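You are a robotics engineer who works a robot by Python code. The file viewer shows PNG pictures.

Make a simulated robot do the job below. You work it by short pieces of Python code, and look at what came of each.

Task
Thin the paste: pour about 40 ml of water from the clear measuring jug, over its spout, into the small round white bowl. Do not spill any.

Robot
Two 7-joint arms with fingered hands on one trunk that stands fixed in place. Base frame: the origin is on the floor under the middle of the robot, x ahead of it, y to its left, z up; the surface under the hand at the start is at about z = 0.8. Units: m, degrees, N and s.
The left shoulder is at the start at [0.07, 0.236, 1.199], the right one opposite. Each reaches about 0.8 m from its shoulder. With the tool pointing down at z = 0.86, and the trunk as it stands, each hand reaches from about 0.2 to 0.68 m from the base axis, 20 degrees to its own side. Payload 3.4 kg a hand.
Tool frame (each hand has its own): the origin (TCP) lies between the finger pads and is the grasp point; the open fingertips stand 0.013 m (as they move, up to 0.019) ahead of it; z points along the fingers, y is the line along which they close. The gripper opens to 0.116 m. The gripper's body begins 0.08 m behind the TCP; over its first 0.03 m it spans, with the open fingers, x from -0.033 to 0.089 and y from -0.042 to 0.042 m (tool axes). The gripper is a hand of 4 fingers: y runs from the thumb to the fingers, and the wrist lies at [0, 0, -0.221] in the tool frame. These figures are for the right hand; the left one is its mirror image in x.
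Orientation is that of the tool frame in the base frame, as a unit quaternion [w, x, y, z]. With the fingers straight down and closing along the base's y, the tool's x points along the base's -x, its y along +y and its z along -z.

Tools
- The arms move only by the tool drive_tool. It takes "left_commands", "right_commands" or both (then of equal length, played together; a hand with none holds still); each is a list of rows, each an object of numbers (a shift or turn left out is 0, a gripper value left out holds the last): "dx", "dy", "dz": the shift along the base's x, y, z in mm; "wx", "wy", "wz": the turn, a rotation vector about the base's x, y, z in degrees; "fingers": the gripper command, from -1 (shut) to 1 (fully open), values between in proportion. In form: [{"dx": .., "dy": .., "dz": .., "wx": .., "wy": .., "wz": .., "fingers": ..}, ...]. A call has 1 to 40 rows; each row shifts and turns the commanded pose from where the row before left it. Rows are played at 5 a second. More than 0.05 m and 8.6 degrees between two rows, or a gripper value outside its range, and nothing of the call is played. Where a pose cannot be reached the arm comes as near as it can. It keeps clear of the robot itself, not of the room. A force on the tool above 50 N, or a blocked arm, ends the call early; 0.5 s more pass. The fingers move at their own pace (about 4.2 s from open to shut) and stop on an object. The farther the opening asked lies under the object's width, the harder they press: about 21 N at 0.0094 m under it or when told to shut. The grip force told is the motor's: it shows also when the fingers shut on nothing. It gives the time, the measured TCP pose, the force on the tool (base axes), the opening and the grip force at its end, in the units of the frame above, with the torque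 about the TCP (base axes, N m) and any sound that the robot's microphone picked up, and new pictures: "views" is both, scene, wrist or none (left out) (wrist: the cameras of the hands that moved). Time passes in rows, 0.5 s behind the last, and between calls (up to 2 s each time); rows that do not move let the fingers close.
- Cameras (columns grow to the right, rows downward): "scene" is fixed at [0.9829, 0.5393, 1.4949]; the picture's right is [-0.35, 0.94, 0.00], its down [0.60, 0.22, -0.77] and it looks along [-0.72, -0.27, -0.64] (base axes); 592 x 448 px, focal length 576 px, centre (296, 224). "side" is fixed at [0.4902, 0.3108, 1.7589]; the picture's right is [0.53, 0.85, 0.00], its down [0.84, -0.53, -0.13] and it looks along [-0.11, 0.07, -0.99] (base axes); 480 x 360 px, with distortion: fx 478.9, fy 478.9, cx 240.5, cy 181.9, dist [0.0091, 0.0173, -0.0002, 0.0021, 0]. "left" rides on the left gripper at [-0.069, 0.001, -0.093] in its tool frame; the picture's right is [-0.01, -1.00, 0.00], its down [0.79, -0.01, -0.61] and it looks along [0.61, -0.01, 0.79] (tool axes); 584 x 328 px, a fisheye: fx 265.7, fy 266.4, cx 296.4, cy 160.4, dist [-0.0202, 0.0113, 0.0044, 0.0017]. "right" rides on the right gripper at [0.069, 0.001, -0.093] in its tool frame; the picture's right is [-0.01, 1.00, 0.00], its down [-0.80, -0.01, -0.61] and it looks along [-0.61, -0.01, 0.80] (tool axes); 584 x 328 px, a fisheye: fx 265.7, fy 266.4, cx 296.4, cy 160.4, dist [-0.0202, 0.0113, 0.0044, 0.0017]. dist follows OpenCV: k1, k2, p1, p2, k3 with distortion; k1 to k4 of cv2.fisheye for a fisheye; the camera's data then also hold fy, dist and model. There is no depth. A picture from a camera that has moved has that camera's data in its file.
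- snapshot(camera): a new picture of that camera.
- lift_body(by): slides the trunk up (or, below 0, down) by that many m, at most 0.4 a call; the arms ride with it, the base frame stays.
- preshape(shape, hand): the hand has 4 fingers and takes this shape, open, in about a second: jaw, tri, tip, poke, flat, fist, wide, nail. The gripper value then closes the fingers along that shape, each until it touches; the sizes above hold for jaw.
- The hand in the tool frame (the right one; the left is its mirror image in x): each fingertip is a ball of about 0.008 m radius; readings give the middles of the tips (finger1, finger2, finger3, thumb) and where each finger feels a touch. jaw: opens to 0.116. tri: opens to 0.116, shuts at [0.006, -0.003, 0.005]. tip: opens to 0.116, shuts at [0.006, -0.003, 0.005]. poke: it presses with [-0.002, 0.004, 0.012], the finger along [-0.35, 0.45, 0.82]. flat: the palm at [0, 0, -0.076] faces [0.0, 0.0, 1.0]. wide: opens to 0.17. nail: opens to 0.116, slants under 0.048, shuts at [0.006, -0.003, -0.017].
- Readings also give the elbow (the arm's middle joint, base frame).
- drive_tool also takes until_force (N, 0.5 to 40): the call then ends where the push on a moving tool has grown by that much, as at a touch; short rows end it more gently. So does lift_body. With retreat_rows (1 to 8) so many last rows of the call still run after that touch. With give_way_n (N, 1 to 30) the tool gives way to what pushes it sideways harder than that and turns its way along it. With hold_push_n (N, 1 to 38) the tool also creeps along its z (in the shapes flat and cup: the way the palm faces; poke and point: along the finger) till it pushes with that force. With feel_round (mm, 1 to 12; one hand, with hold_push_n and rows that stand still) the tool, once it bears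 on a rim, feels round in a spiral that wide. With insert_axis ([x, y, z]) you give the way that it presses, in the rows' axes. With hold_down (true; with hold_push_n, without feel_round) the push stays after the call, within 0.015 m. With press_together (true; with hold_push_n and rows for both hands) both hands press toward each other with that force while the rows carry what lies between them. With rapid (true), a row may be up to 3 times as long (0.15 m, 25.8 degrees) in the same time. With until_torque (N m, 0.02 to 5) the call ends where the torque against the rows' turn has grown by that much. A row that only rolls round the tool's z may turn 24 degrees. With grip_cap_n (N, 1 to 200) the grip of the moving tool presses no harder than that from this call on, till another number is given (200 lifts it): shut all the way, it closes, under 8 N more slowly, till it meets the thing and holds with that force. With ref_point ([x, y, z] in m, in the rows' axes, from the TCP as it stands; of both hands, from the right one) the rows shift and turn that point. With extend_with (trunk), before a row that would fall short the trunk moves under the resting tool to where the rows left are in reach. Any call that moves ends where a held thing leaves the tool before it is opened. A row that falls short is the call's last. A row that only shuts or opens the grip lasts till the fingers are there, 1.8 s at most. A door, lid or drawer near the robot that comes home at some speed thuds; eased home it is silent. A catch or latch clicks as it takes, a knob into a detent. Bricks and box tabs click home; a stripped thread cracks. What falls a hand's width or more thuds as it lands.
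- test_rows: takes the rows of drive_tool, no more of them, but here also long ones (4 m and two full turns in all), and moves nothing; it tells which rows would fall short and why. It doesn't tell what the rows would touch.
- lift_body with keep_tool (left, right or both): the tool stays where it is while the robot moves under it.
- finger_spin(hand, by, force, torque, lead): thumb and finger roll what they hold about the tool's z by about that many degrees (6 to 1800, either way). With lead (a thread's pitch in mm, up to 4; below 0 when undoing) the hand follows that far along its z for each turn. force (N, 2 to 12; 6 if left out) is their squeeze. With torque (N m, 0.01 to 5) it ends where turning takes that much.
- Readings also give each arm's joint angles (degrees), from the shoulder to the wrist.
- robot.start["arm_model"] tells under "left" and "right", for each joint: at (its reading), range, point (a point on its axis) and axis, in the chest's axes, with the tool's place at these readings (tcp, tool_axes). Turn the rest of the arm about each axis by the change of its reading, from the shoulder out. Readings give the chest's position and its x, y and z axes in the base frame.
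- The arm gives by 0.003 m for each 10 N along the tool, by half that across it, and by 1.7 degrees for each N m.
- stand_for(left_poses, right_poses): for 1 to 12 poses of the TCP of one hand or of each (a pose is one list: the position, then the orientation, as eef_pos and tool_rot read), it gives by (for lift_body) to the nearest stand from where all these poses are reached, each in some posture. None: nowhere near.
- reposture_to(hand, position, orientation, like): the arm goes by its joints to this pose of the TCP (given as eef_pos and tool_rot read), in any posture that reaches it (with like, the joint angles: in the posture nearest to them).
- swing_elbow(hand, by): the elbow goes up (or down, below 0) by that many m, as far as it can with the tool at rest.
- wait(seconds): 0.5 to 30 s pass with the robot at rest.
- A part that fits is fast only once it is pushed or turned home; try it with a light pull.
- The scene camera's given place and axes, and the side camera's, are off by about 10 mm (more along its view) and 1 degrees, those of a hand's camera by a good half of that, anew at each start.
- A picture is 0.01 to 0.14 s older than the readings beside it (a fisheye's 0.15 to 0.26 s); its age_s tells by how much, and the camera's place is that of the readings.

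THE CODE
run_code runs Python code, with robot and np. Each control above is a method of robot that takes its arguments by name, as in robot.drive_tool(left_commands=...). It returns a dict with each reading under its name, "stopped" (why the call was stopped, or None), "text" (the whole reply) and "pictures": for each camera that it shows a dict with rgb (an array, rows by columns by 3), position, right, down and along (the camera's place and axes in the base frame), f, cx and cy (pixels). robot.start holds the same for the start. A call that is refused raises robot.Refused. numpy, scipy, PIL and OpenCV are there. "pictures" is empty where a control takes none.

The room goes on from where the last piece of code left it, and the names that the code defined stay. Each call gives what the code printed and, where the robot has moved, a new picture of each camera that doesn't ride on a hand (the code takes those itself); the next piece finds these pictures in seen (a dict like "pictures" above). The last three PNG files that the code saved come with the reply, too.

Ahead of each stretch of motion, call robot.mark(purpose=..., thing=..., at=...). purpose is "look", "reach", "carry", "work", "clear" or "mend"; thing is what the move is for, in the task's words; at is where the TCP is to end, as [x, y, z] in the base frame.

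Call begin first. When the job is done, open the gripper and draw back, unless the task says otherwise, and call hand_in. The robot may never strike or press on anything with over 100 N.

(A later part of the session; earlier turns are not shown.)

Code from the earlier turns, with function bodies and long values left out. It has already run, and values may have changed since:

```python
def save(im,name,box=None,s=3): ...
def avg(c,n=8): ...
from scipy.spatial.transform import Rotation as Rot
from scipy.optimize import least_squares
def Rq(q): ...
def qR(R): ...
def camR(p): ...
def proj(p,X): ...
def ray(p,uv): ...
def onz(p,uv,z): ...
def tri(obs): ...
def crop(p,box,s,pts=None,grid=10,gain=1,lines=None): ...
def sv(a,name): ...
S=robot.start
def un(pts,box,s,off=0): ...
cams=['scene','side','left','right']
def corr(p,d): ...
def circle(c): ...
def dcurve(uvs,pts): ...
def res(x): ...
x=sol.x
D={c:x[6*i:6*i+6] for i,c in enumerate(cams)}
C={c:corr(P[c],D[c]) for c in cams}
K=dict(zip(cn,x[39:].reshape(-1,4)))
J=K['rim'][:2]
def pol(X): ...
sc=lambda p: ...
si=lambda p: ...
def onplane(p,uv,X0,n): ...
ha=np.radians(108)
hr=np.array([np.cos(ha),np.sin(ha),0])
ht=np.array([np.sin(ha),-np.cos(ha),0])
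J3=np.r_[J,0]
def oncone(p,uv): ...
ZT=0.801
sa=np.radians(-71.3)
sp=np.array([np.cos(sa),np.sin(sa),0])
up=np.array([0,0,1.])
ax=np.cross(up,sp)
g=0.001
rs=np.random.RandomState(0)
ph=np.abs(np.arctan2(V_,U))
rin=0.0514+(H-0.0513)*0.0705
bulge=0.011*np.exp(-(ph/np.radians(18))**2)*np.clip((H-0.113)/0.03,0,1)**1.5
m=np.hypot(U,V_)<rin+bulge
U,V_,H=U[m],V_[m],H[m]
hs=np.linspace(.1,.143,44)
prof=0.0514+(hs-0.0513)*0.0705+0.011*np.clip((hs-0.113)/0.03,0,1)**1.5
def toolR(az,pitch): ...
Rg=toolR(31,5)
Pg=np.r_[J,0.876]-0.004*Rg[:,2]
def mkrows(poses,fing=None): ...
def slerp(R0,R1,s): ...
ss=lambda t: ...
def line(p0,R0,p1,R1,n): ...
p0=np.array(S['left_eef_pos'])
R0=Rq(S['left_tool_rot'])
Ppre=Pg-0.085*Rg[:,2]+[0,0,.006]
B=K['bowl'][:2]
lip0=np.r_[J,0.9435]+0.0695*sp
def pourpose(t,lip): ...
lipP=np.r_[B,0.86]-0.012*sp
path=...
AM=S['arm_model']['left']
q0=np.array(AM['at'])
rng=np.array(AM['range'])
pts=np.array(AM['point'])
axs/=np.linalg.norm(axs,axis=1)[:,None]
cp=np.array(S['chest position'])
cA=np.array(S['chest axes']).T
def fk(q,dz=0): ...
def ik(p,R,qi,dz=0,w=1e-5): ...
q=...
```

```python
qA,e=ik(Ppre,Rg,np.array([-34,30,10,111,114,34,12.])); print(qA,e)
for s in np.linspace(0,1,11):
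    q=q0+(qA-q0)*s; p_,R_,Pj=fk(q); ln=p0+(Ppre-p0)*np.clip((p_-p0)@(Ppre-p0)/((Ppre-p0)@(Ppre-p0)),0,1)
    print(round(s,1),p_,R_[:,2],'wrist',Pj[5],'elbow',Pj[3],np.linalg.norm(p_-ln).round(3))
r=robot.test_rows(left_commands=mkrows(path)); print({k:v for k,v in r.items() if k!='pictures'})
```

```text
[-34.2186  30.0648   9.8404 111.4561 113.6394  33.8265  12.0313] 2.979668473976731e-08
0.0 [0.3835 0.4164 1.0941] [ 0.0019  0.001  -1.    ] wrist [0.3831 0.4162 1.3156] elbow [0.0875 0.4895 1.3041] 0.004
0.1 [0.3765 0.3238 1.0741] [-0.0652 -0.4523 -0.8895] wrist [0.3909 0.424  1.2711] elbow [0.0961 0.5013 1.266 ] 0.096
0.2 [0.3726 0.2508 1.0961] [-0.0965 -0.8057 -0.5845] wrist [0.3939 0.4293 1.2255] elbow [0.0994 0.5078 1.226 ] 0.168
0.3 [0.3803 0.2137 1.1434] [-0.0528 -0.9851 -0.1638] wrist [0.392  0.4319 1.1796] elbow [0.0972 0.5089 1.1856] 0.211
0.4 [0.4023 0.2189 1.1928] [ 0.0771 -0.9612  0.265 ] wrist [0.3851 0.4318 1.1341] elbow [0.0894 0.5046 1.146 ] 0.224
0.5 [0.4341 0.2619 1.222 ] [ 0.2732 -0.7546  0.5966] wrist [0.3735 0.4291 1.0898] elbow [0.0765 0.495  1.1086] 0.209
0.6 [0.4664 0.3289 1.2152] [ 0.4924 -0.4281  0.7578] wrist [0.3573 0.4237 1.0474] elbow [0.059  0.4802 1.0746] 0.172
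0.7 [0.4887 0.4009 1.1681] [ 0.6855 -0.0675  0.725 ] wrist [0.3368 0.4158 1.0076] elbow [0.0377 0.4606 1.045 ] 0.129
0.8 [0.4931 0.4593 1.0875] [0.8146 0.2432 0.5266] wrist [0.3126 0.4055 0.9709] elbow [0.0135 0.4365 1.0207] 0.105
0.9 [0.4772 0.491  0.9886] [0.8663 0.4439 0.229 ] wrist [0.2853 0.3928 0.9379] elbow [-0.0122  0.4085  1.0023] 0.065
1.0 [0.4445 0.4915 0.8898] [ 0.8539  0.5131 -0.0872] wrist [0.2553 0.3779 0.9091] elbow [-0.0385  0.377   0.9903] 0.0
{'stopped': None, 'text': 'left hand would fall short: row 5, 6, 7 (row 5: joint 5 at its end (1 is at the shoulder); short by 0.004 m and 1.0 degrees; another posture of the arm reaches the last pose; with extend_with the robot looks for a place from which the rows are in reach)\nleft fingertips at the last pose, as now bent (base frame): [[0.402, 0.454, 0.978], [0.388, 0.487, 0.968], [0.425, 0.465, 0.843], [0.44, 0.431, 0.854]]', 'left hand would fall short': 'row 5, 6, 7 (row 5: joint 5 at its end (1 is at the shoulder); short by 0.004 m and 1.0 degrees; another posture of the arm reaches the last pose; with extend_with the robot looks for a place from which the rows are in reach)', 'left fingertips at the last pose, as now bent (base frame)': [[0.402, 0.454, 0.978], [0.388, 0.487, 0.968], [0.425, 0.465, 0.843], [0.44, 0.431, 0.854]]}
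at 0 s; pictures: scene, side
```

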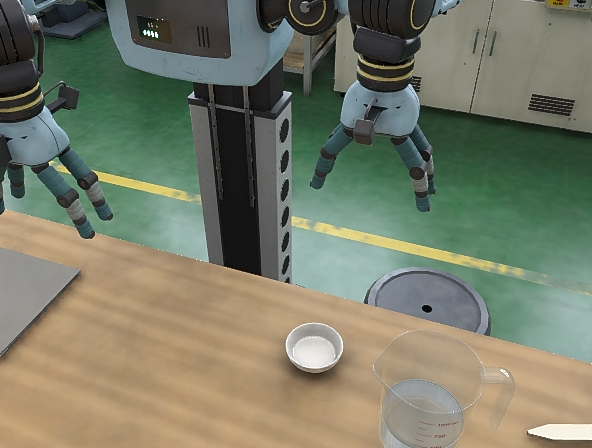

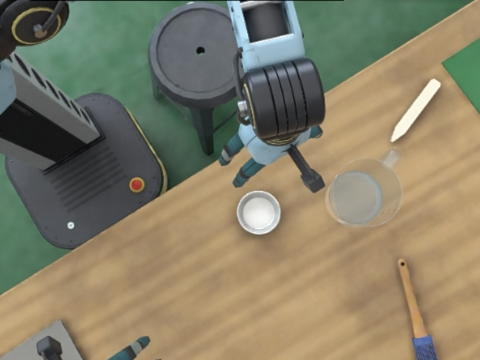

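```python
def cand(n,dip,sp_=1.0,yd=0.0):
    out=[]
    for i in range(n+1):
        s=ss(i/n)*.6+.4*i/n
        pit=90-85*np.sin(np.pi/2*min(s/sp_,1))
        az=31*s**2-dip*np.sin(np.pi*s)**2
        R=toolR(az,pit)@slerp(toolR(0,90).T@R0,np.eye(3),s)
        p=p0+(Ppre-p0)*np.array([s,s*s,s**1.5])+np.array([0,-yd,0])*np.sin(np.pi*s)**2
        out.append((p,R))
    return out
def simq(path,q=None):
    q=q0.copy() if q is None else q; o=[]
    for p_,R_ in path:
        q,e=ik(p_,R_,q); o.append(np.r_[q.round(),e])
    return np.array(o)
tail=[(Pg,Rg),(Pg+[0,0,.03],Rg),pourpose(30,lipP-0.02*sp+[0,0,.075]),pourpose(57,lipP+[0,0,.015])]
for dip,sp_,yd in [(0,1,0),(15,1,.02),(30,1,.04),(30,.8,.04),(45,.8,.06),(45,1,.06),(60,.8,.09)]:
    pa=cand(16,dip,sp_,yd)+tail
    pl,Rl=pa[-1]
    pa+=[(pl,Rl@Rot.from_rotvec([0,0,np.radians(15*k)]).as_matrix()) for k in range(1,16)]
    print(dip,sp_,yd,robot.test_rows(left_commands=mkrows(pa))['text'].split('\n')[0][:200])
    print(simq(pa[:21])[[4,6,8,10,12,16,20]])
```

```text
0 1 0 left hand would fall short: row 22, 23, 24, 25, 26, 27, 28, 29, 30, 31, 32, 33, 34 (row 22: joint 5, 7 at its end (1 is at the shoulder); short by 0.001 m and 10.0 degrees; another posture of the arm 
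[[  38.      123.      -37.      128.      -75.       55.      -70.        0.    ]
 [  45.      129.      -56.      138.     -101.       29.      -53.        0.    ]
 [  77.      124.      -98.      142.     -158.       27.      -22.        0.    ]
 [ 129.      147.     -143.      136.     -164.       27.      -56.        0.0054]
 [ 133.      147.     -147.      125.     -164.       16.      -58.        0.0387]
 [ 135.      147.     -147.      118.     -164.       15.      -57.        0.0809]
 [  71.       66.     -147.      106.      -43.     -107.     -172.        0.0085]]
15 1 0.02 left hand would fall short: row 22, 23, 24, 25, 26, 27, 28, 29, 30, 31, 32, 33, 34 (row 22: joint 5, 7 at its end (1 is at the shoulder); short by 0.001 m and 10.0 degrees; another posture of the arm 
[[  39.      122.      -37.      128.      -73.       55.      -76.        0.    ]
 [  47.      128.      -58.      136.      -81.       26.      -82.        0.    ]
 [  74.      125.      -95.      137.     -120.       12.      -65.        0.    ]
 [ 119.      139.     -139.      133.     -152.       14.      -62.        0.    ]
 [ 131.      147.     -147.      125.     -164.       12.      -59.        0.0285]
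 [ 135.      147.     -147.      118.     -164.       15.      -57.        0.0809]
 [  71.       66.     -147.      106.      -43.     -107.     -172.        0.0085]]
30 1 0.04 left hand would fall short: row 22, 23, 24, 25, 26, 27, 28, 29, 30, 31, 32, 33, 34 (row 22: joint 5, 7 at its end (1 is at the shoulder); short by 0.001 m and 10.0 degrees; another posture of the arm 
[[  40.      121.      -38.      127.      -71.       56.      -82.        0.    ]
 [  54.      124.      -63.      132.      -66.       32.     -106.        0.    ]
 [  78.      123.      -97.      130.      -53.       18.     -139.        0.    ]
 [ 106.      129.     -131.      128.      -53.        3.     -154.        0.    ]
 [ 103.      114.     -147.      125.      -63.      -39.     -139.        0.    ]
 [  83.       77.     -145.      112.      -37.      -84.     -126.        0.    ]
 [  71.       66.     -147.      106.      -43.     -107.     -172.        0.0085]]
30 0.8 0.04 left hand would fall short: row 22, 23, 24, 25, 26, 27, 28, 29, 30, 31, 32, 33, 34 (row 22: joint 5, 7 at its end (1 is at the shoulder); short by 0.001 m and 10.0 degrees; another posture of the arm 
[[  45.      125.      -45.      131.      -72.       47.      -83.        0.    ]
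 [  65.      126.      -77.      134.      -63.       24.     -116.        0.    ]
 [ 102.      129.     -119.      128.      -47.       21.     -156.        0.    ]
 [ 124.      143.     -142.      125.      -49.       13.     -171.        0.    ]
 [  97.      108.     -147.      123.      -68.      -49.     -131.        0.    ]
 [  83.       77.     -145.      112.      -37.      -84.     -126.        0.    ]
 [  71.       66.     -147.      106.      -43.     -107.     -172.        0.0085]]
45 0.8 0.06 left hand would fall short: row 22, 23, 24, 25, 26, 27, 28, 29, 30, 31, 32, 33, 34 (row 22: joint 5, 7 at its end (1 is at the shoulder); short by 0.001 m and 10.0 degrees; another posture of the arm 
[[  46.      124.      -45.      130.      -69.       48.      -90.        0.    ]
 [  70.      122.      -79.      129.      -50.       33.     -136.        0.    ]
 [ 103.      122.     -118.      120.      -32.       36.     -172.        0.    ]
 [ 130.      143.     -141.      119.      -49.       30.     -172.        0.    ]
 [ 128.      147.     -147.      123.      -71.        3.     -154.        0.0217]
 [  82.       77.     -145.      112.      -37.      -84.     -126.        0.    ]
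 [  71.       66.     -147.      106.      -43.     -107.     -172.        0.0085]]
45 1 0.06 left hand would fall short: row 22, 23, 24, 25, 26, 27, 28, 29, 30, 31, 32, 33, 34 (row 22: joint 5, 7 at its end (1 is at the shoulder); short by 0.001 m and 10.0 degrees; another posture of the arm 
[[  41.      120.      -38.      127.      -69.       56.      -87.        0.    ]
 [  57.      120.      -64.      128.      -56.       39.     -124.        0.    ]
 [  78.      117.      -95.      122.      -34.       32.     -162.        0.    ]
 [ 110.      128.     -131.      123.      -38.       19.     -172.        0.    ]
 [ 105.      117.     -147.      123.      -72.      -32.     -133.        0.    ]
 [  83.       77.     -145.      112.      -37.      -84.     -126.        0.    ]
 [  71.       66.     -147.      106.      -43.     -107.     -172.        0.0085]]
60 0.8 0.09 left hand would fall short: row 22, 23, 24, 25, 26, 27, 28, 29, 30, 31, 32, 33, 34 (row 22: joint 5, 7 at its end (1 is at the shoulder); short by 0.001 m and 10.0 degrees; another posture of the arm 
[[  46.      122.      -46.      130.      -67.       49.      -95.        0.    ]
 [  69.      117.      -78.      125.      -42.       41.     -148.        0.    ]
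 [ 119.      117.     -129.      113.      -37.       52.     -172.        0.    ]
 [ 137.      142.     -142.      114.      -51.       44.     -172.        0.    ]
 [ 129.      147.     -147.      122.      -53.        8.     -172.        0.0182]
 [  82.       77.     -145.      112.      -37.      -84.     -126.        0.    ]
 [  71.       66.     -147.      106.      -43.     -107.     -172.        0.0085]]
at 0 s; pictures: scene, side
```

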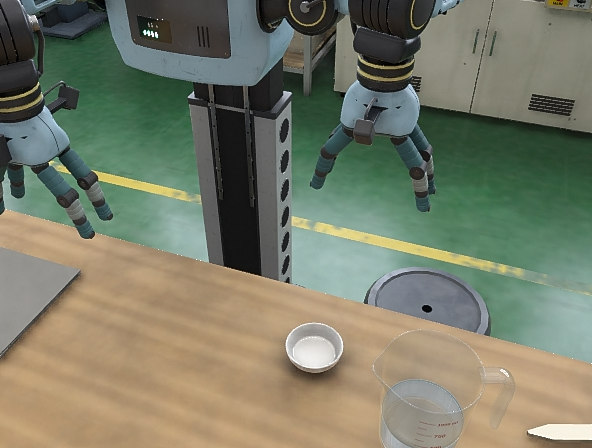

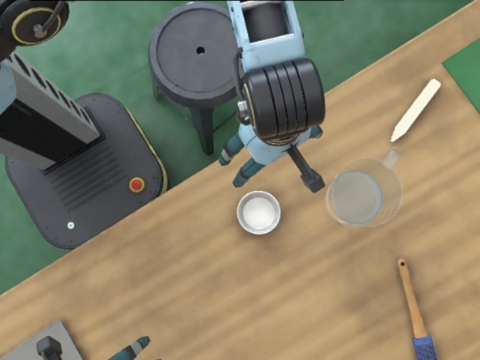

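```python
def lipz(t,clear):
    a=np.radians(t); return ZT+clear+0.1425*np.cos(a)-0.0205*np.sin(a)
def carry(n,t1=48):
    out=[]
    for i in range(1,n+1):
        s=i/n; t=t1*s
        l=lip0+(lipP-lip0)*s; l[2]=lipz(t,.04-.028*s); out.append(pourpose(t,l))
    return out
for dip,sp_,yd in [(0,1,0),(8,1,.01),(15,1,.02)]:
    pa=cand(16,dip,sp_,yd)+[((Pg+Ppre)/2,Rg),(Pg,Rg),(Pg+[0,0,.04],Rg)]+carry(10)+[pourpose(t,np.r_[lipP[:2],lipz(min(t,64),.01)]) for t in [51,54,57,60,63,66,70,74,78,82,86]]
    print(len(pa),robot.test_rows(left_commands=mkrows(pa))['text'].split('\n')[0][:200])
for p_,R_ in cand(16,8,1,.01): print(p_,R_[:,2],np.hypot(*(p_[:2]-J)).round(3))
rows=mkrows(cand(20,8,1,.01)); print(max(np.linalg.norm([r['wx'],r['wy'],r['wz']]) for r in rows))
```

```text
41 left hand would fall short: row 39, 40 (row 39: joint 5, 7 at its end (1 is at the shoulder); short by 0.006 m and 4.0 degrees; another posture of the arm reaches the last pose; with extend_with the r
41 left hand would fall short: row 39, 40 (row 39: joint 5, 7 at its end (1 is at the shoulder); short by 0.006 m and 4.0 degrees; another posture of the arm reaches the last pose; with extend_with the r
41 left hand would fall short: row 39, 40 (row 39: joint 5, 7 at its end (1 is at the shoulder); short by 0.006 m and 4.0 degrees; another posture of the arm reaches the last pose; with extend_with the r
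[0.3868 0.4181 1.0915] [ 0.    -0.004 -1.   ] 0.179
[0.3886 0.4181 1.0904] [ 0.0739 -0.0039 -0.9973] 0.178
[0.3912 0.418  1.0873] [ 0.1752 -0.0045 -0.9845] 0.176
[0.3943 0.4178 1.082 ] [ 0.2971 -0.0073 -0.9548] 0.174
[0.398  0.4176 1.0743] [ 0.4298 -0.0141 -0.9028] 0.171
[0.402  0.4178 1.0641] [ 0.5625 -0.0245 -0.8264] 0.168
[0.4064 0.4189 1.0515] [ 0.6844 -0.0332 -0.7284] 0.164
[0.411  0.4216 1.0368] [ 0.7874 -0.0305 -0.6157] 0.159
[0.4156 0.4264 1.0202] [ 0.8669 -0.0058 -0.4984] 0.152
[0.4203 0.4335 1.0022] [ 0.921   0.0461 -0.3868] 0.144
[0.4249 0.4424 0.9833] [ 0.9495  0.1214 -0.2895] 0.135
[0.4293 0.4524 0.9642] [ 0.9547  0.2093 -0.2115] 0.125
[0.4333 0.4625 0.9454] [ 0.9423  0.2969 -0.1548] 0.115
[0.437  0.472  0.9279] [ 0.9198  0.3743 -0.118 ] 0.106
[0.4401 0.4802 0.9122] [ 0.8944  0.4365 -0.0976] 0.098
[0.4427 0.4868 0.8993] [ 0.8713  0.4825 -0.089 ] 0.093
[0.4445 0.4915 0.8898] [ 0.8539  0.5131 -0.0872] 0.089
7.195567815644783
at 0 s; pictures: scene, side
```

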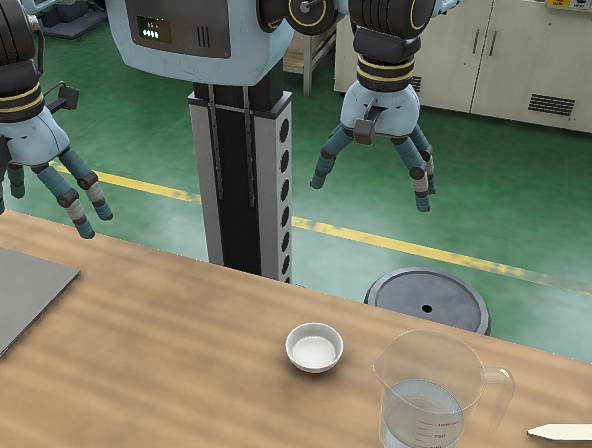

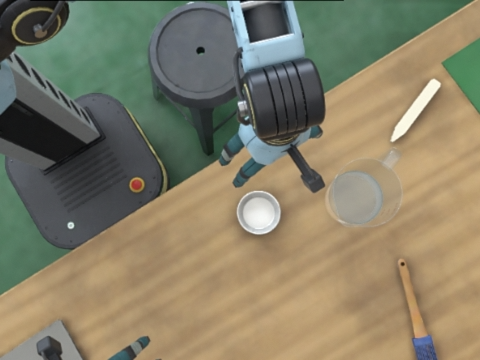

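```python
robot.mark(purpose='reach',thing='clear measuring jug',at=[float(v) for v in Pg])
r=robot.preshape(shape='wide',hand='left'); print(r['left_fingertips'],r['left_gripper_width'])
pa=cand(20,8,1,.01)
r=robot.drive_tool(left_commands=mkrows(pa,0.62),views='wrist'); print(r['text'])
cmd=pa[-1]
def snap(c): return corr(robot.snapshot(camera=c)['pictures'][c],D[c])
L1=snap('left')
allc=np.vstack([circle(k)[::2] for k in [K['bowl'],K['rim'],K['water'],[*J,ZT,.049]]])
sv(crop(L1,(0,0,584,328),2,proj(L1,allc),40),'a.png')
```

```text
[[-0.0186, 0.0946, -0.0131], [0.0189, 0.0944, -0.013], [0.0185, -0.0943, -0.0126], [-0.0193, -0.0957, -0.0131]] 0.1699
t: 6.7
left_eef_pos: [0.4422, 0.4905, 0.8909]
left_tool_rot: [0.65, -0.2, 0.71, 0.181]
left_ft_force: [0.9, 0.4, -0.4]
left_wrist_torque: [-0.02, 0.0, 0.0]
left_gripper_width: 0.1381
left_finger_force: 0.0
left_shape: wide
left_fingertips: [[-0.0194, 0.0774, -0.002], [0.0191, 0.077, -0.0024], [0.0183, -0.0776, -0.0023], [-0.0189, -0.0772, -0.0014]]
left_joint angles: [-18.4, -11.7, 34.4, 112.9, -140.6, 7.8, -128.3]
left_elbow: [0.0052, 0.1945, 0.9329]
right_eef_pos: [0.5414, 0.0527, 1.0655]
right_tool_rot: [-0.002, 0.0, 1.0, -0.001]
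right_ft_force: [-0.1, 0.6, -0.7]
right_wrist_torque: [-0.03, 0.01, 0.03]
right_gripper_width: 0.1159
right_finger_force: 0.0
right_shape: jaw
right_fingertips: [[0.0195, 0.0663, 0.0056], [-0.0185, 0.0663, 0.0054], [-0.0191, -0.0663, 0.0053], [0.0198, -0.0658, 0.0053]]
right_joint angles: [95.9, -8.5, -79.2, 43.6, -93.2, 101.0, 142.3]
right_elbow: [0.3322, -0.1656, 1.2304]
left joints allow a turn about the tool's z of: [70.0, -10.0]
trunk travel left (down, up): [-0.706, 0.234]
chest position: [0.0024, 0.0003, 1.198]
chest axes: [[1.0, 0.0, -0.0022], [0.0, 1.0, -0.001], [0.0022, 0.001, 1.0]]
at 7 s; pictures: scene, side, a.png
```

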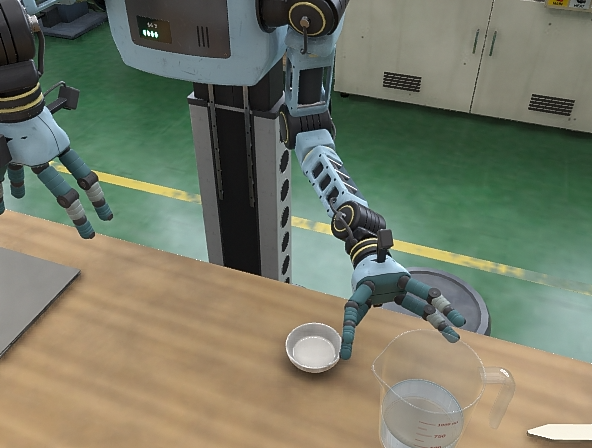

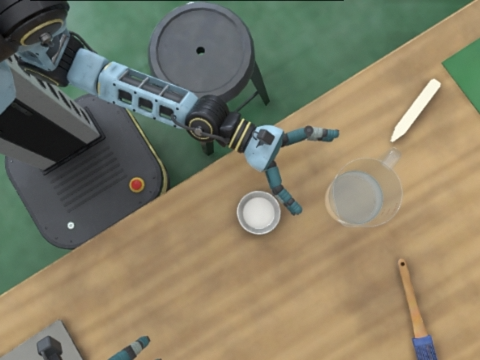

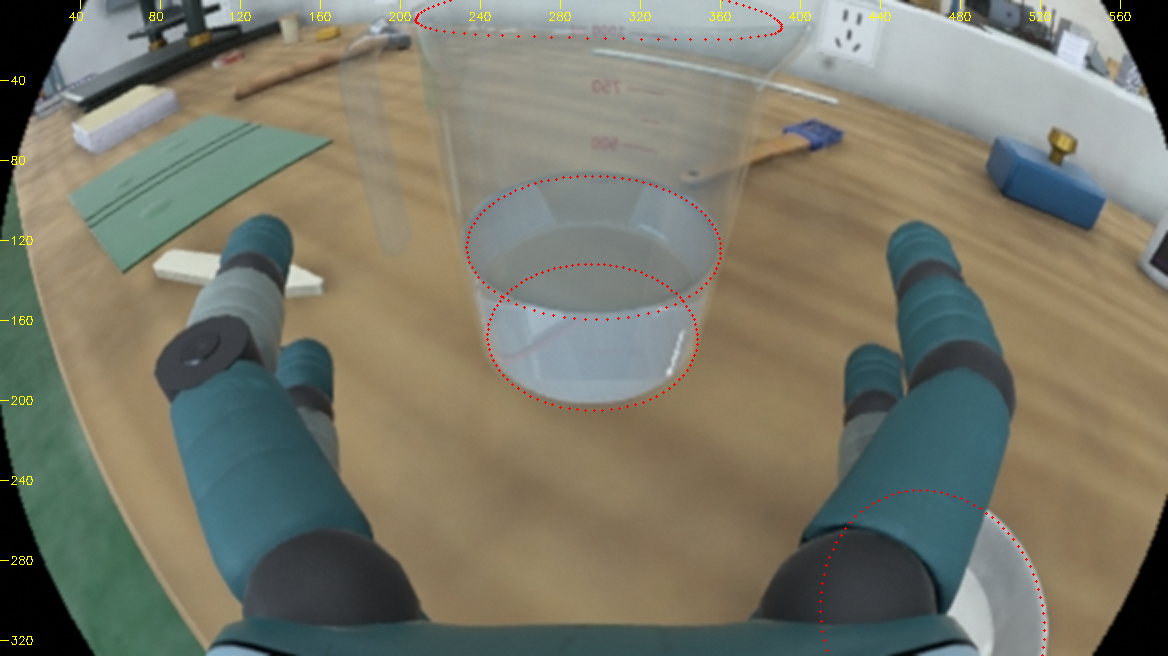

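```python
sv(crop(L1,(160,0,430,215),5,None,10,3),'a.png')
hp=np.array([J3+hr*rr+ht*tt+[0,0,z] for z in np.linspace(.83,.92,10) for rr in (.088,.098) for tt in (-.012,.008)])
sv(crop(L1,(160,0,430,215),5,proj(L1,np.r_[allc,hp,[lip0],x[24:39].reshape(-1,3)]),10,2),'b.png')
print(np.degrees(Rot.from_matrix(Rq(r['left_tool_rot'])@cmd[1].T).as_rotvec()),np.array(r['left_eef_pos'])-cmd[0])
```

```text
[-0.198  -0.0027  0.3076] [-0.0023 -0.001   0.0011]
at 7 s; pictures: a.png, b.png
```

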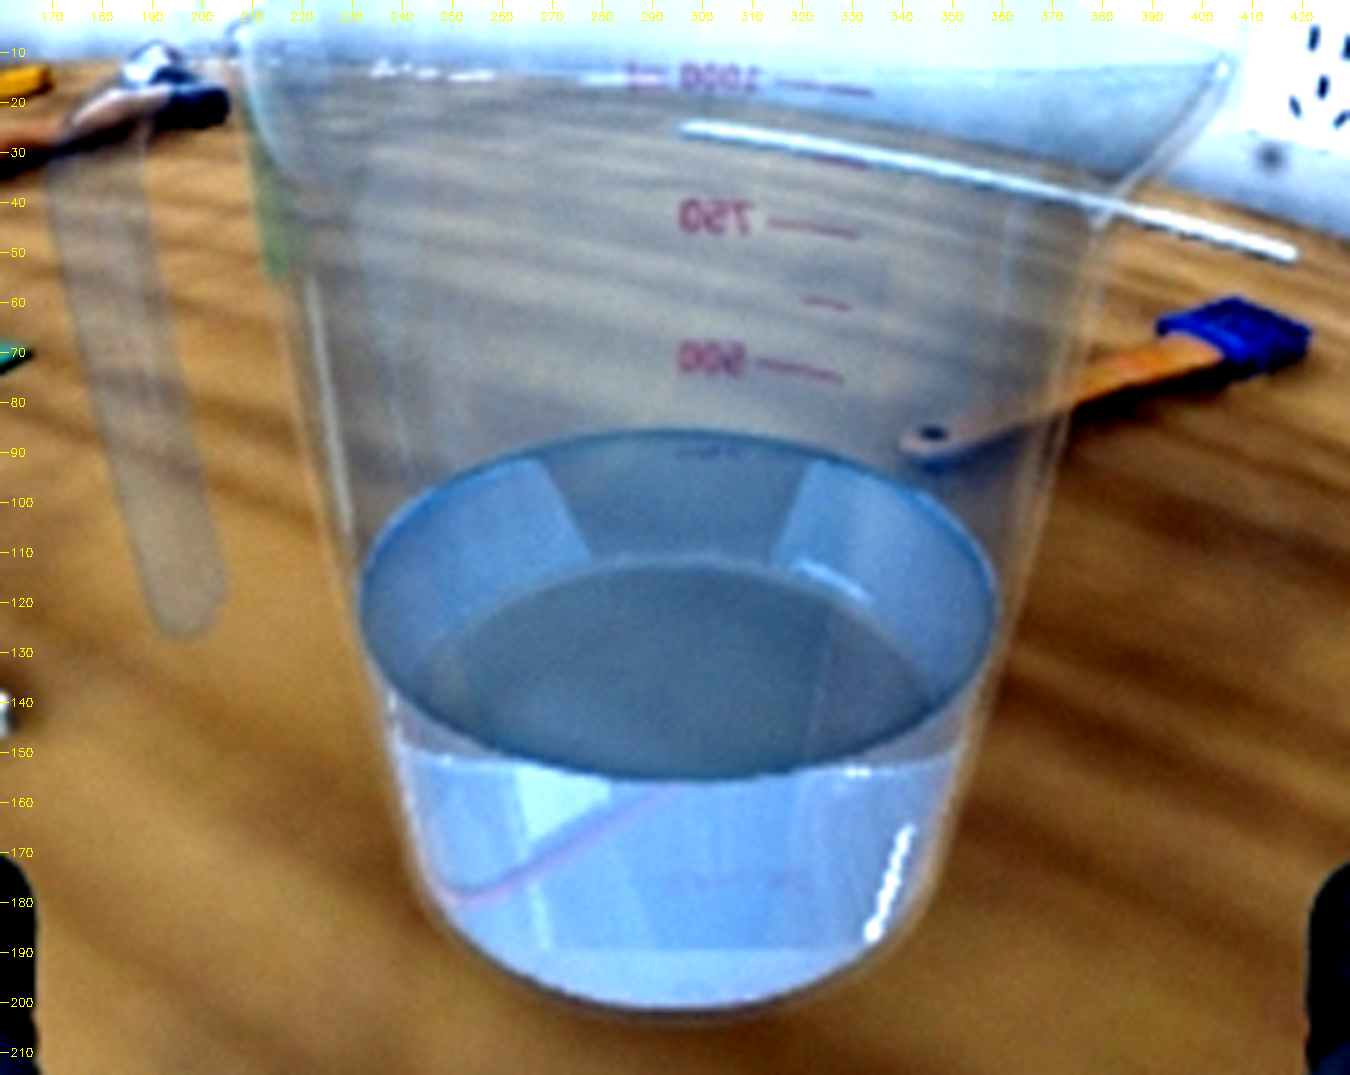

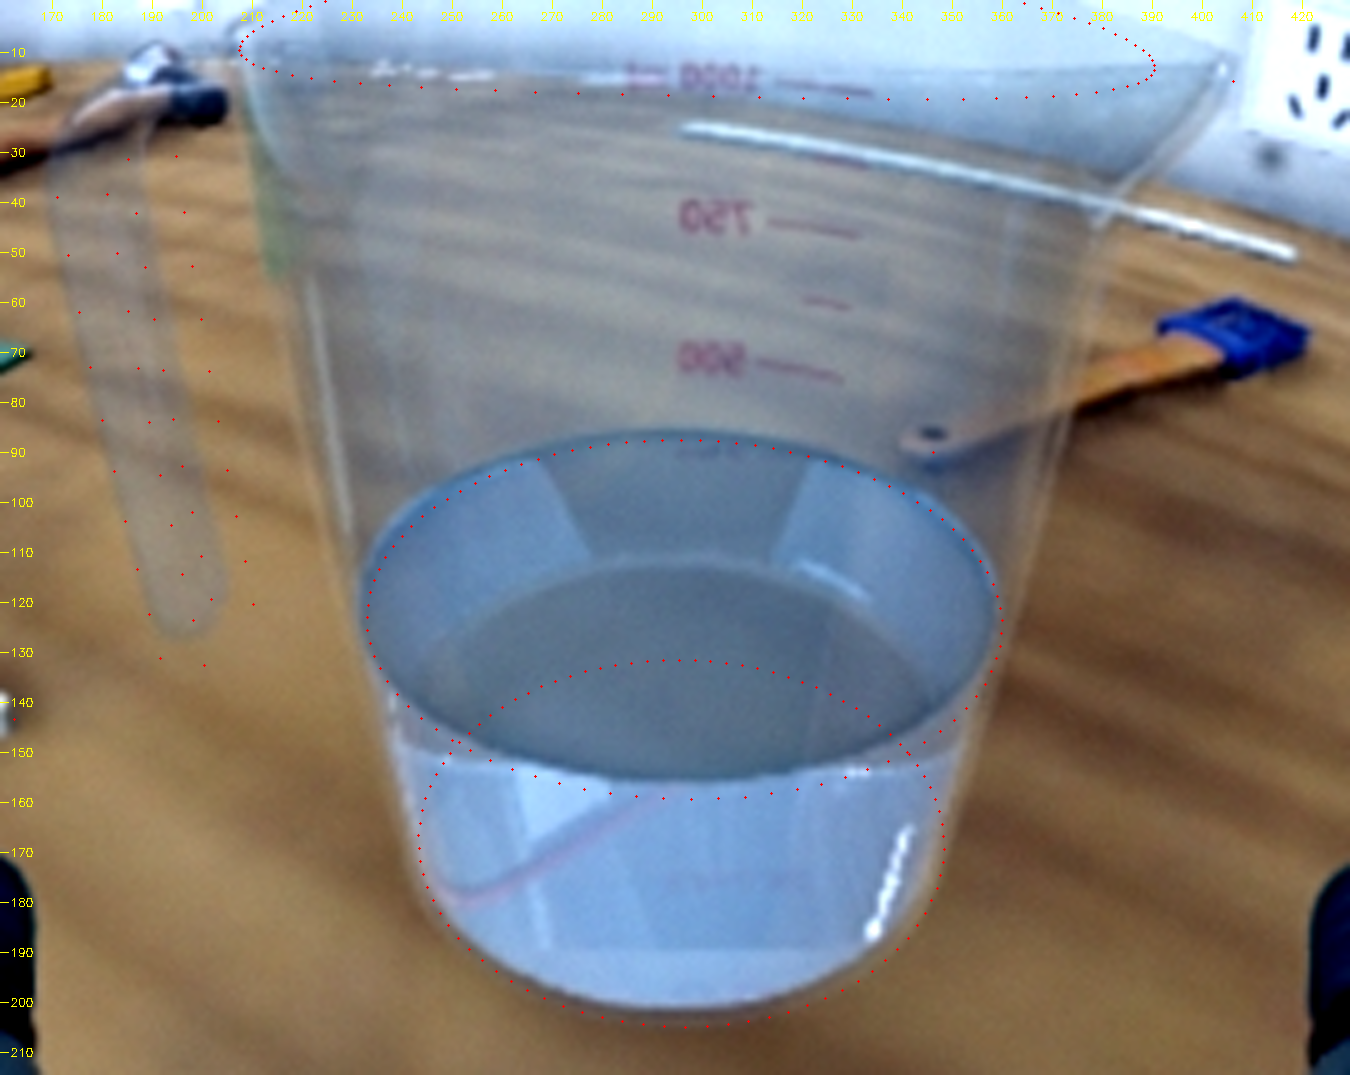

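```python
def cur(r): return np.array(r['left_eef_pos']),Rq(r['left_tool_rot'])
def brief(r): print('\n'.join(l for l in r['text'].split('\n') if not l.startswith(('right','trunk','chest axes','left_shape'))))
pc,Rc=cur(r)
Pg2=Pg+0.0007*Rg[:,1]+0.001*Rg[:,2]
rows=mkrows(line(pc,Rc,Pg2,Rg,10),0.56)
r=robot.drive_tool(left_commands=rows+[{}]*3); brief(r); r_free=r
L2=snap('left'); sv(crop(L2,(0,0,584,328),2,proj(L2,allc),40),'a.png')
pc,Rc=cur(r); print('err',(pc-Pg2)@Rg)
if r['stopped'] is None and np.linalg.norm(pc-Pg2)<0.004:
    r=robot.drive_tool(left_commands=[{'fingers':-1}]+[{}]*2); brief(r); r_grip=r
    L3=snap('left'); sv(crop(L3,(0,0,584,328),2,proj(L3,allc),40),'b.png')
    s_=snap('side'); sv(crop(s_,(225,120,415,245),7,proj(s_,allc),10,1.5),'c.png')
```

```text
t: 9.5
left_eef_pos: [0.5194, 0.5372, 0.8759]
left_tool_rot: [0.651, -0.193, 0.711, 0.181]
left_ft_force: [0.4, -1.8, 0.1]
left_mean force: [-0.06, -1.04, 0.35]
left_wrist_torque: [0.02, -0.02, 0.0]
left_gripper_width: 0.1318
left_finger_force: 0.0
left_fingertips: [[-0.0187, 0.0734, -0.0008], [0.0191, 0.0735, -0.0001], [0.0192, -0.0735, 0.0001], [-0.0199, -0.0754, -0.0015]]
left_touch: [-, -, -, [-0.02, -0.0607, -0.0162]]
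left_joint angles: [-3.5, -0.2, 34.5, 93.1, -140.5, 6.2, -128.1]
left_elbow: [0.0762, 0.252, 0.9254]
left joints allow a turn about the tool's z of: [70.0, -80.0]
chest position: [0.0027, 0.0001, 1.198]
err [ 0.0002 -0.0001  0.0021]
t: 11.5
left_eef_pos: [0.5183, 0.5375, 0.8765]
left_tool_rot: [0.651, -0.194, 0.711, 0.182]
left_ft_force: [-1.4, -1.5, -0.1]
left_mean force: [-0.81, -0.85, 0.06]
left_wrist_torque: [0.06, -0.04, 0.03]
left_gripper_width: 0.1242
left_finger_force: 21.4
left_fingertips: [[-0.0191, 0.0628, 0.0048], [0.0188, 0.0572, 0.0063], [0.019, -0.0659, 0.0034], [-0.0192, -0.072, 0.0004]]
left_touch: [[-0.0189, 0.0546, -0.0108], [0.0181, 0.0519, -0.0045], [0.0179, -0.0591, -0.0053], [-0.0185, -0.0621, -0.0165]]
left_joint angles: [-3.6, -0.2, 34.4, 93.1, -140.4, 5.9, -128.1]
left_elbow: [0.0753, 0.2496, 0.9231]
left joints allow a turn about the tool's z of: [70.0, -80.0]
chest position: [0.0025, 0.0005, 1.198]
at 12 s; pictures: scene, side, a.png, b.png, c.png
```

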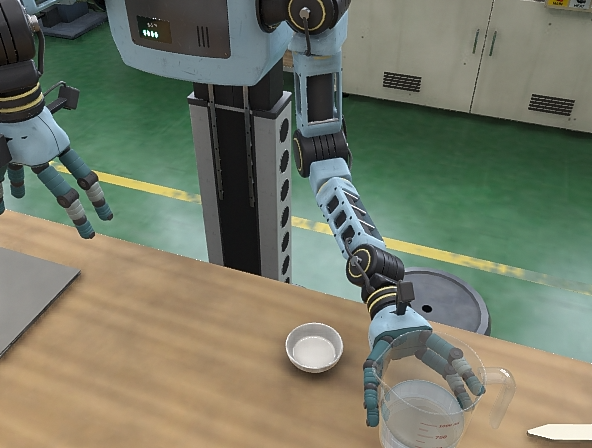

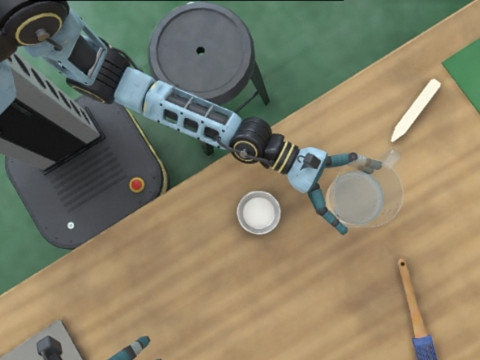

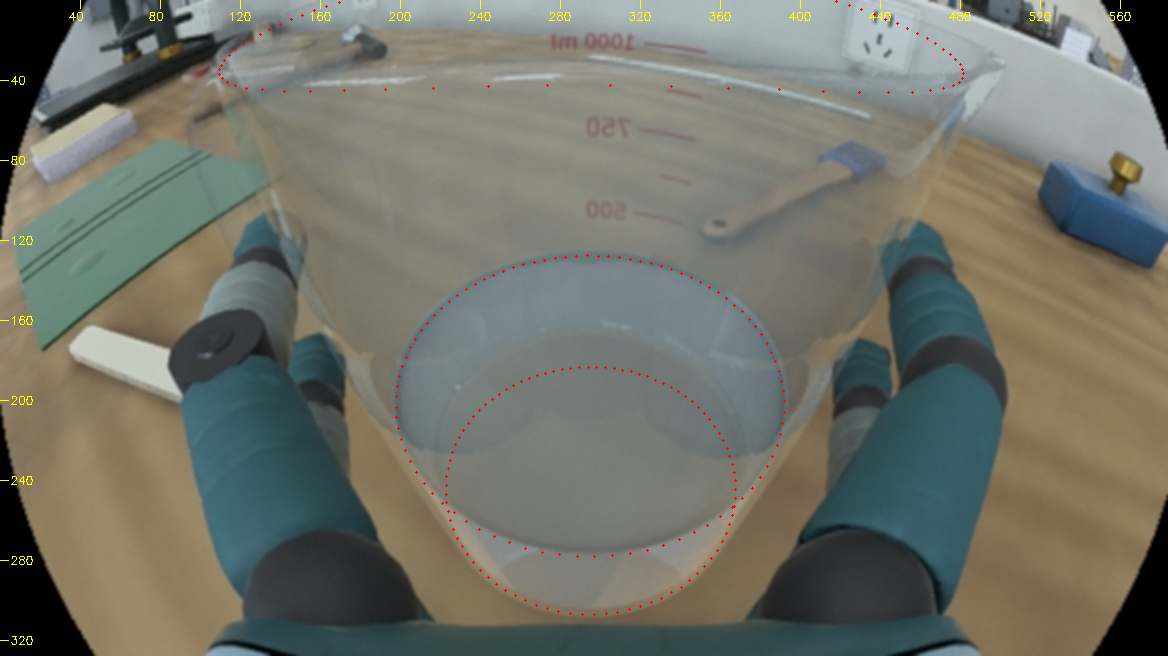

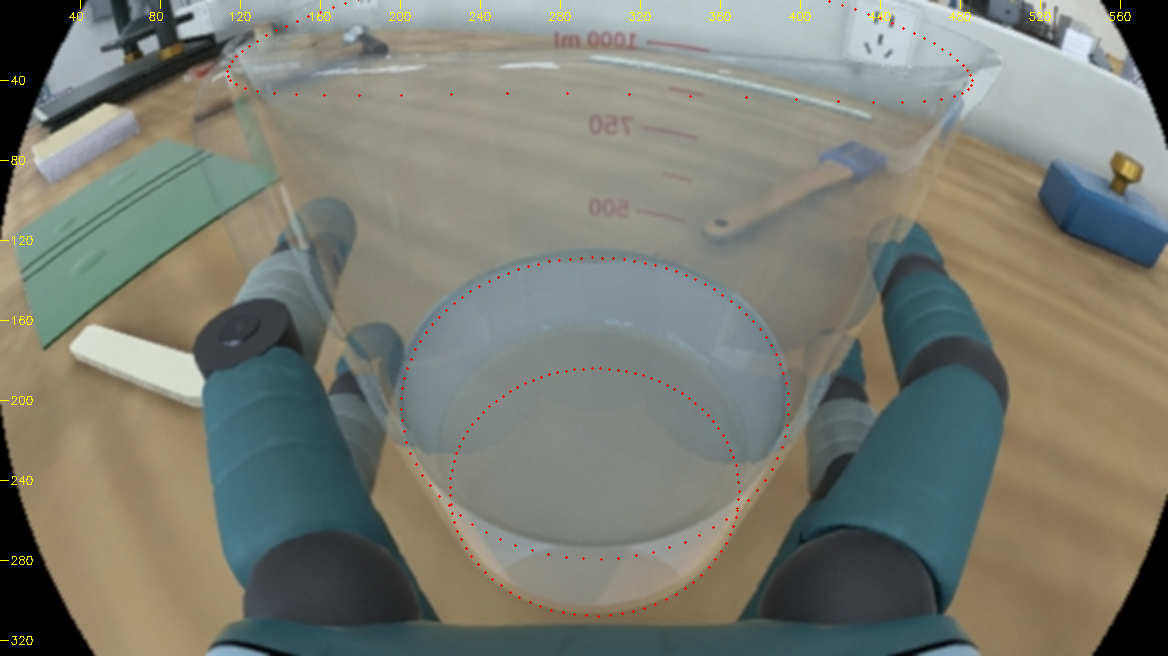

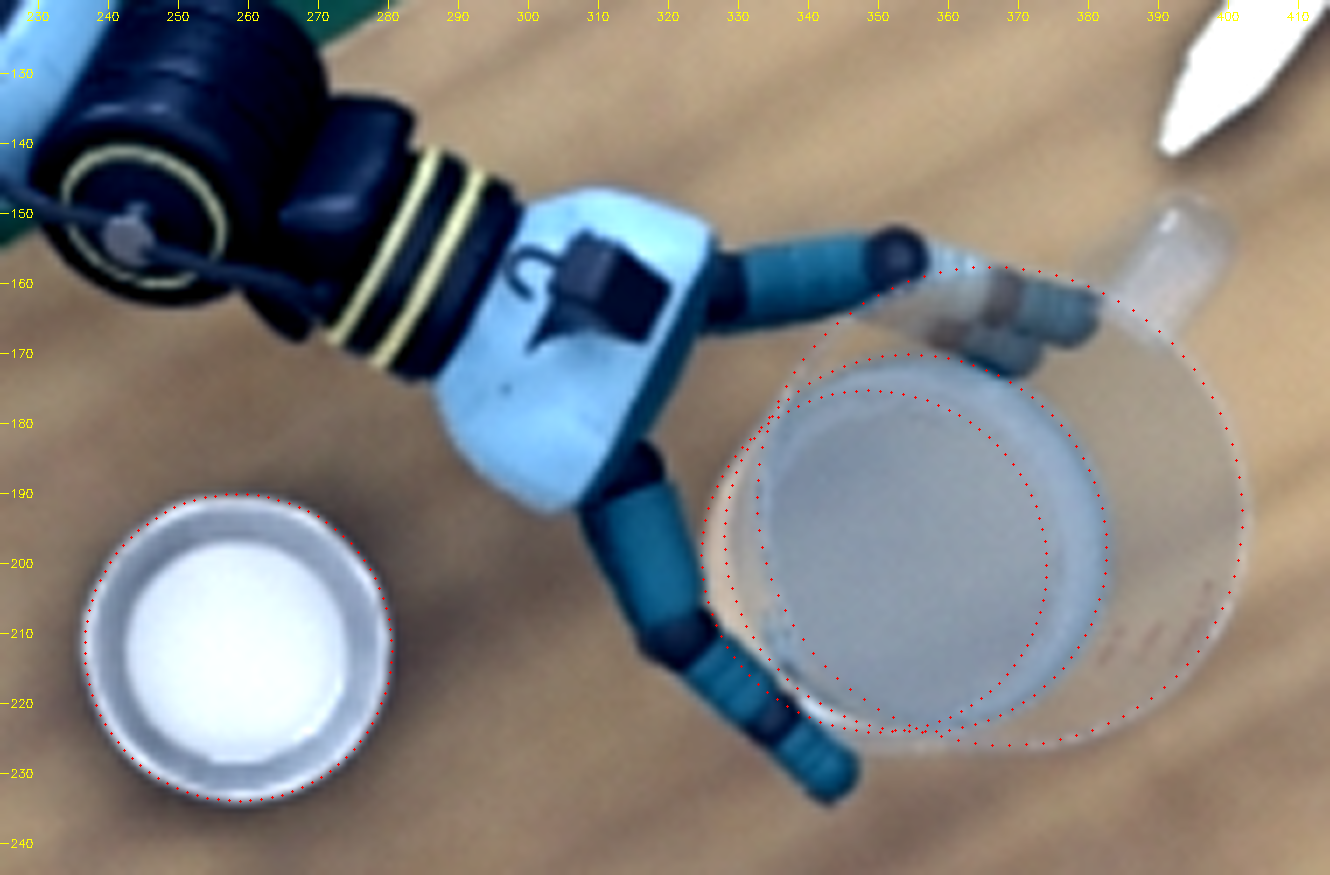

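```python
Pgr,Rgr=cur(r_grip)
G0={c:snap(c) for c in cams}
robot.mark(purpose='carry',thing='clear measuring jug',at=[float(v) for v in pourpose(48,np.r_[lipP[:2],lipz(48,.012)])[0]])
rows=mkrows(line(Pgr,Rgr,Pgr+[0,0,.02],Rgr,6))
r=robot.drive_tool(left_commands=rows+[{}]*6); brief(r); r_lift=r
G1={c:snap(c) for c in cams}
sv(np.r_[crop(G0['left'],(0,0,584,328),2,None,40),crop(G1['left'],(0,0,584,328),2,None,40)],'a.png')
dl=cur(r)[0]-Pgr
sv(crop(G1['scene'],(340,290,525,448),6,proj(G1['scene'],allc+dl),10,1.5),'b.png')
sv(crop(G1['side'],(280,130,425,245),8,proj(G1['side'],allc+dl),10,2),'c.png')
```

```text
t: 14.6
left_eef_pos: [0.5176, 0.5368, 0.8953]
left_tool_rot: [0.65, -0.194, 0.712, 0.18]
left_ft_force: [-0.1, -0.9, -5.1]
left_mean force: [0.1, 0.0, -5.6]
left_wrist_torque: [-0.04, 0.0, 0.02]
left_gripper_width: 0.1241
left_finger_force: 21.1
left_fingertips: [[-0.0187, 0.0611, 0.0049], [0.0188, 0.0572, 0.0063], [0.019, -0.0659, 0.0034], [-0.0187, -0.0721, 0.0001]]
left_touch: [[-0.0194, 0.0548, -0.0113], [0.0184, 0.0524, -0.005], [0.0182, -0.0591, -0.0054], [-0.0193, -0.062, -0.0148]]
left_joint angles: [-2.0, -3.4, 37.4, 97.5, -143.3, 11.1, -128.5]
left_elbow: [0.0832, 0.2365, 0.9227]
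left joints allow a turn about the tool's z of: [70.0, -50.0]
chest position: [0.0038, 0.0026, 1.1981]
at 15 s; pictures: scene, side, a.png, b.png, c.png
```

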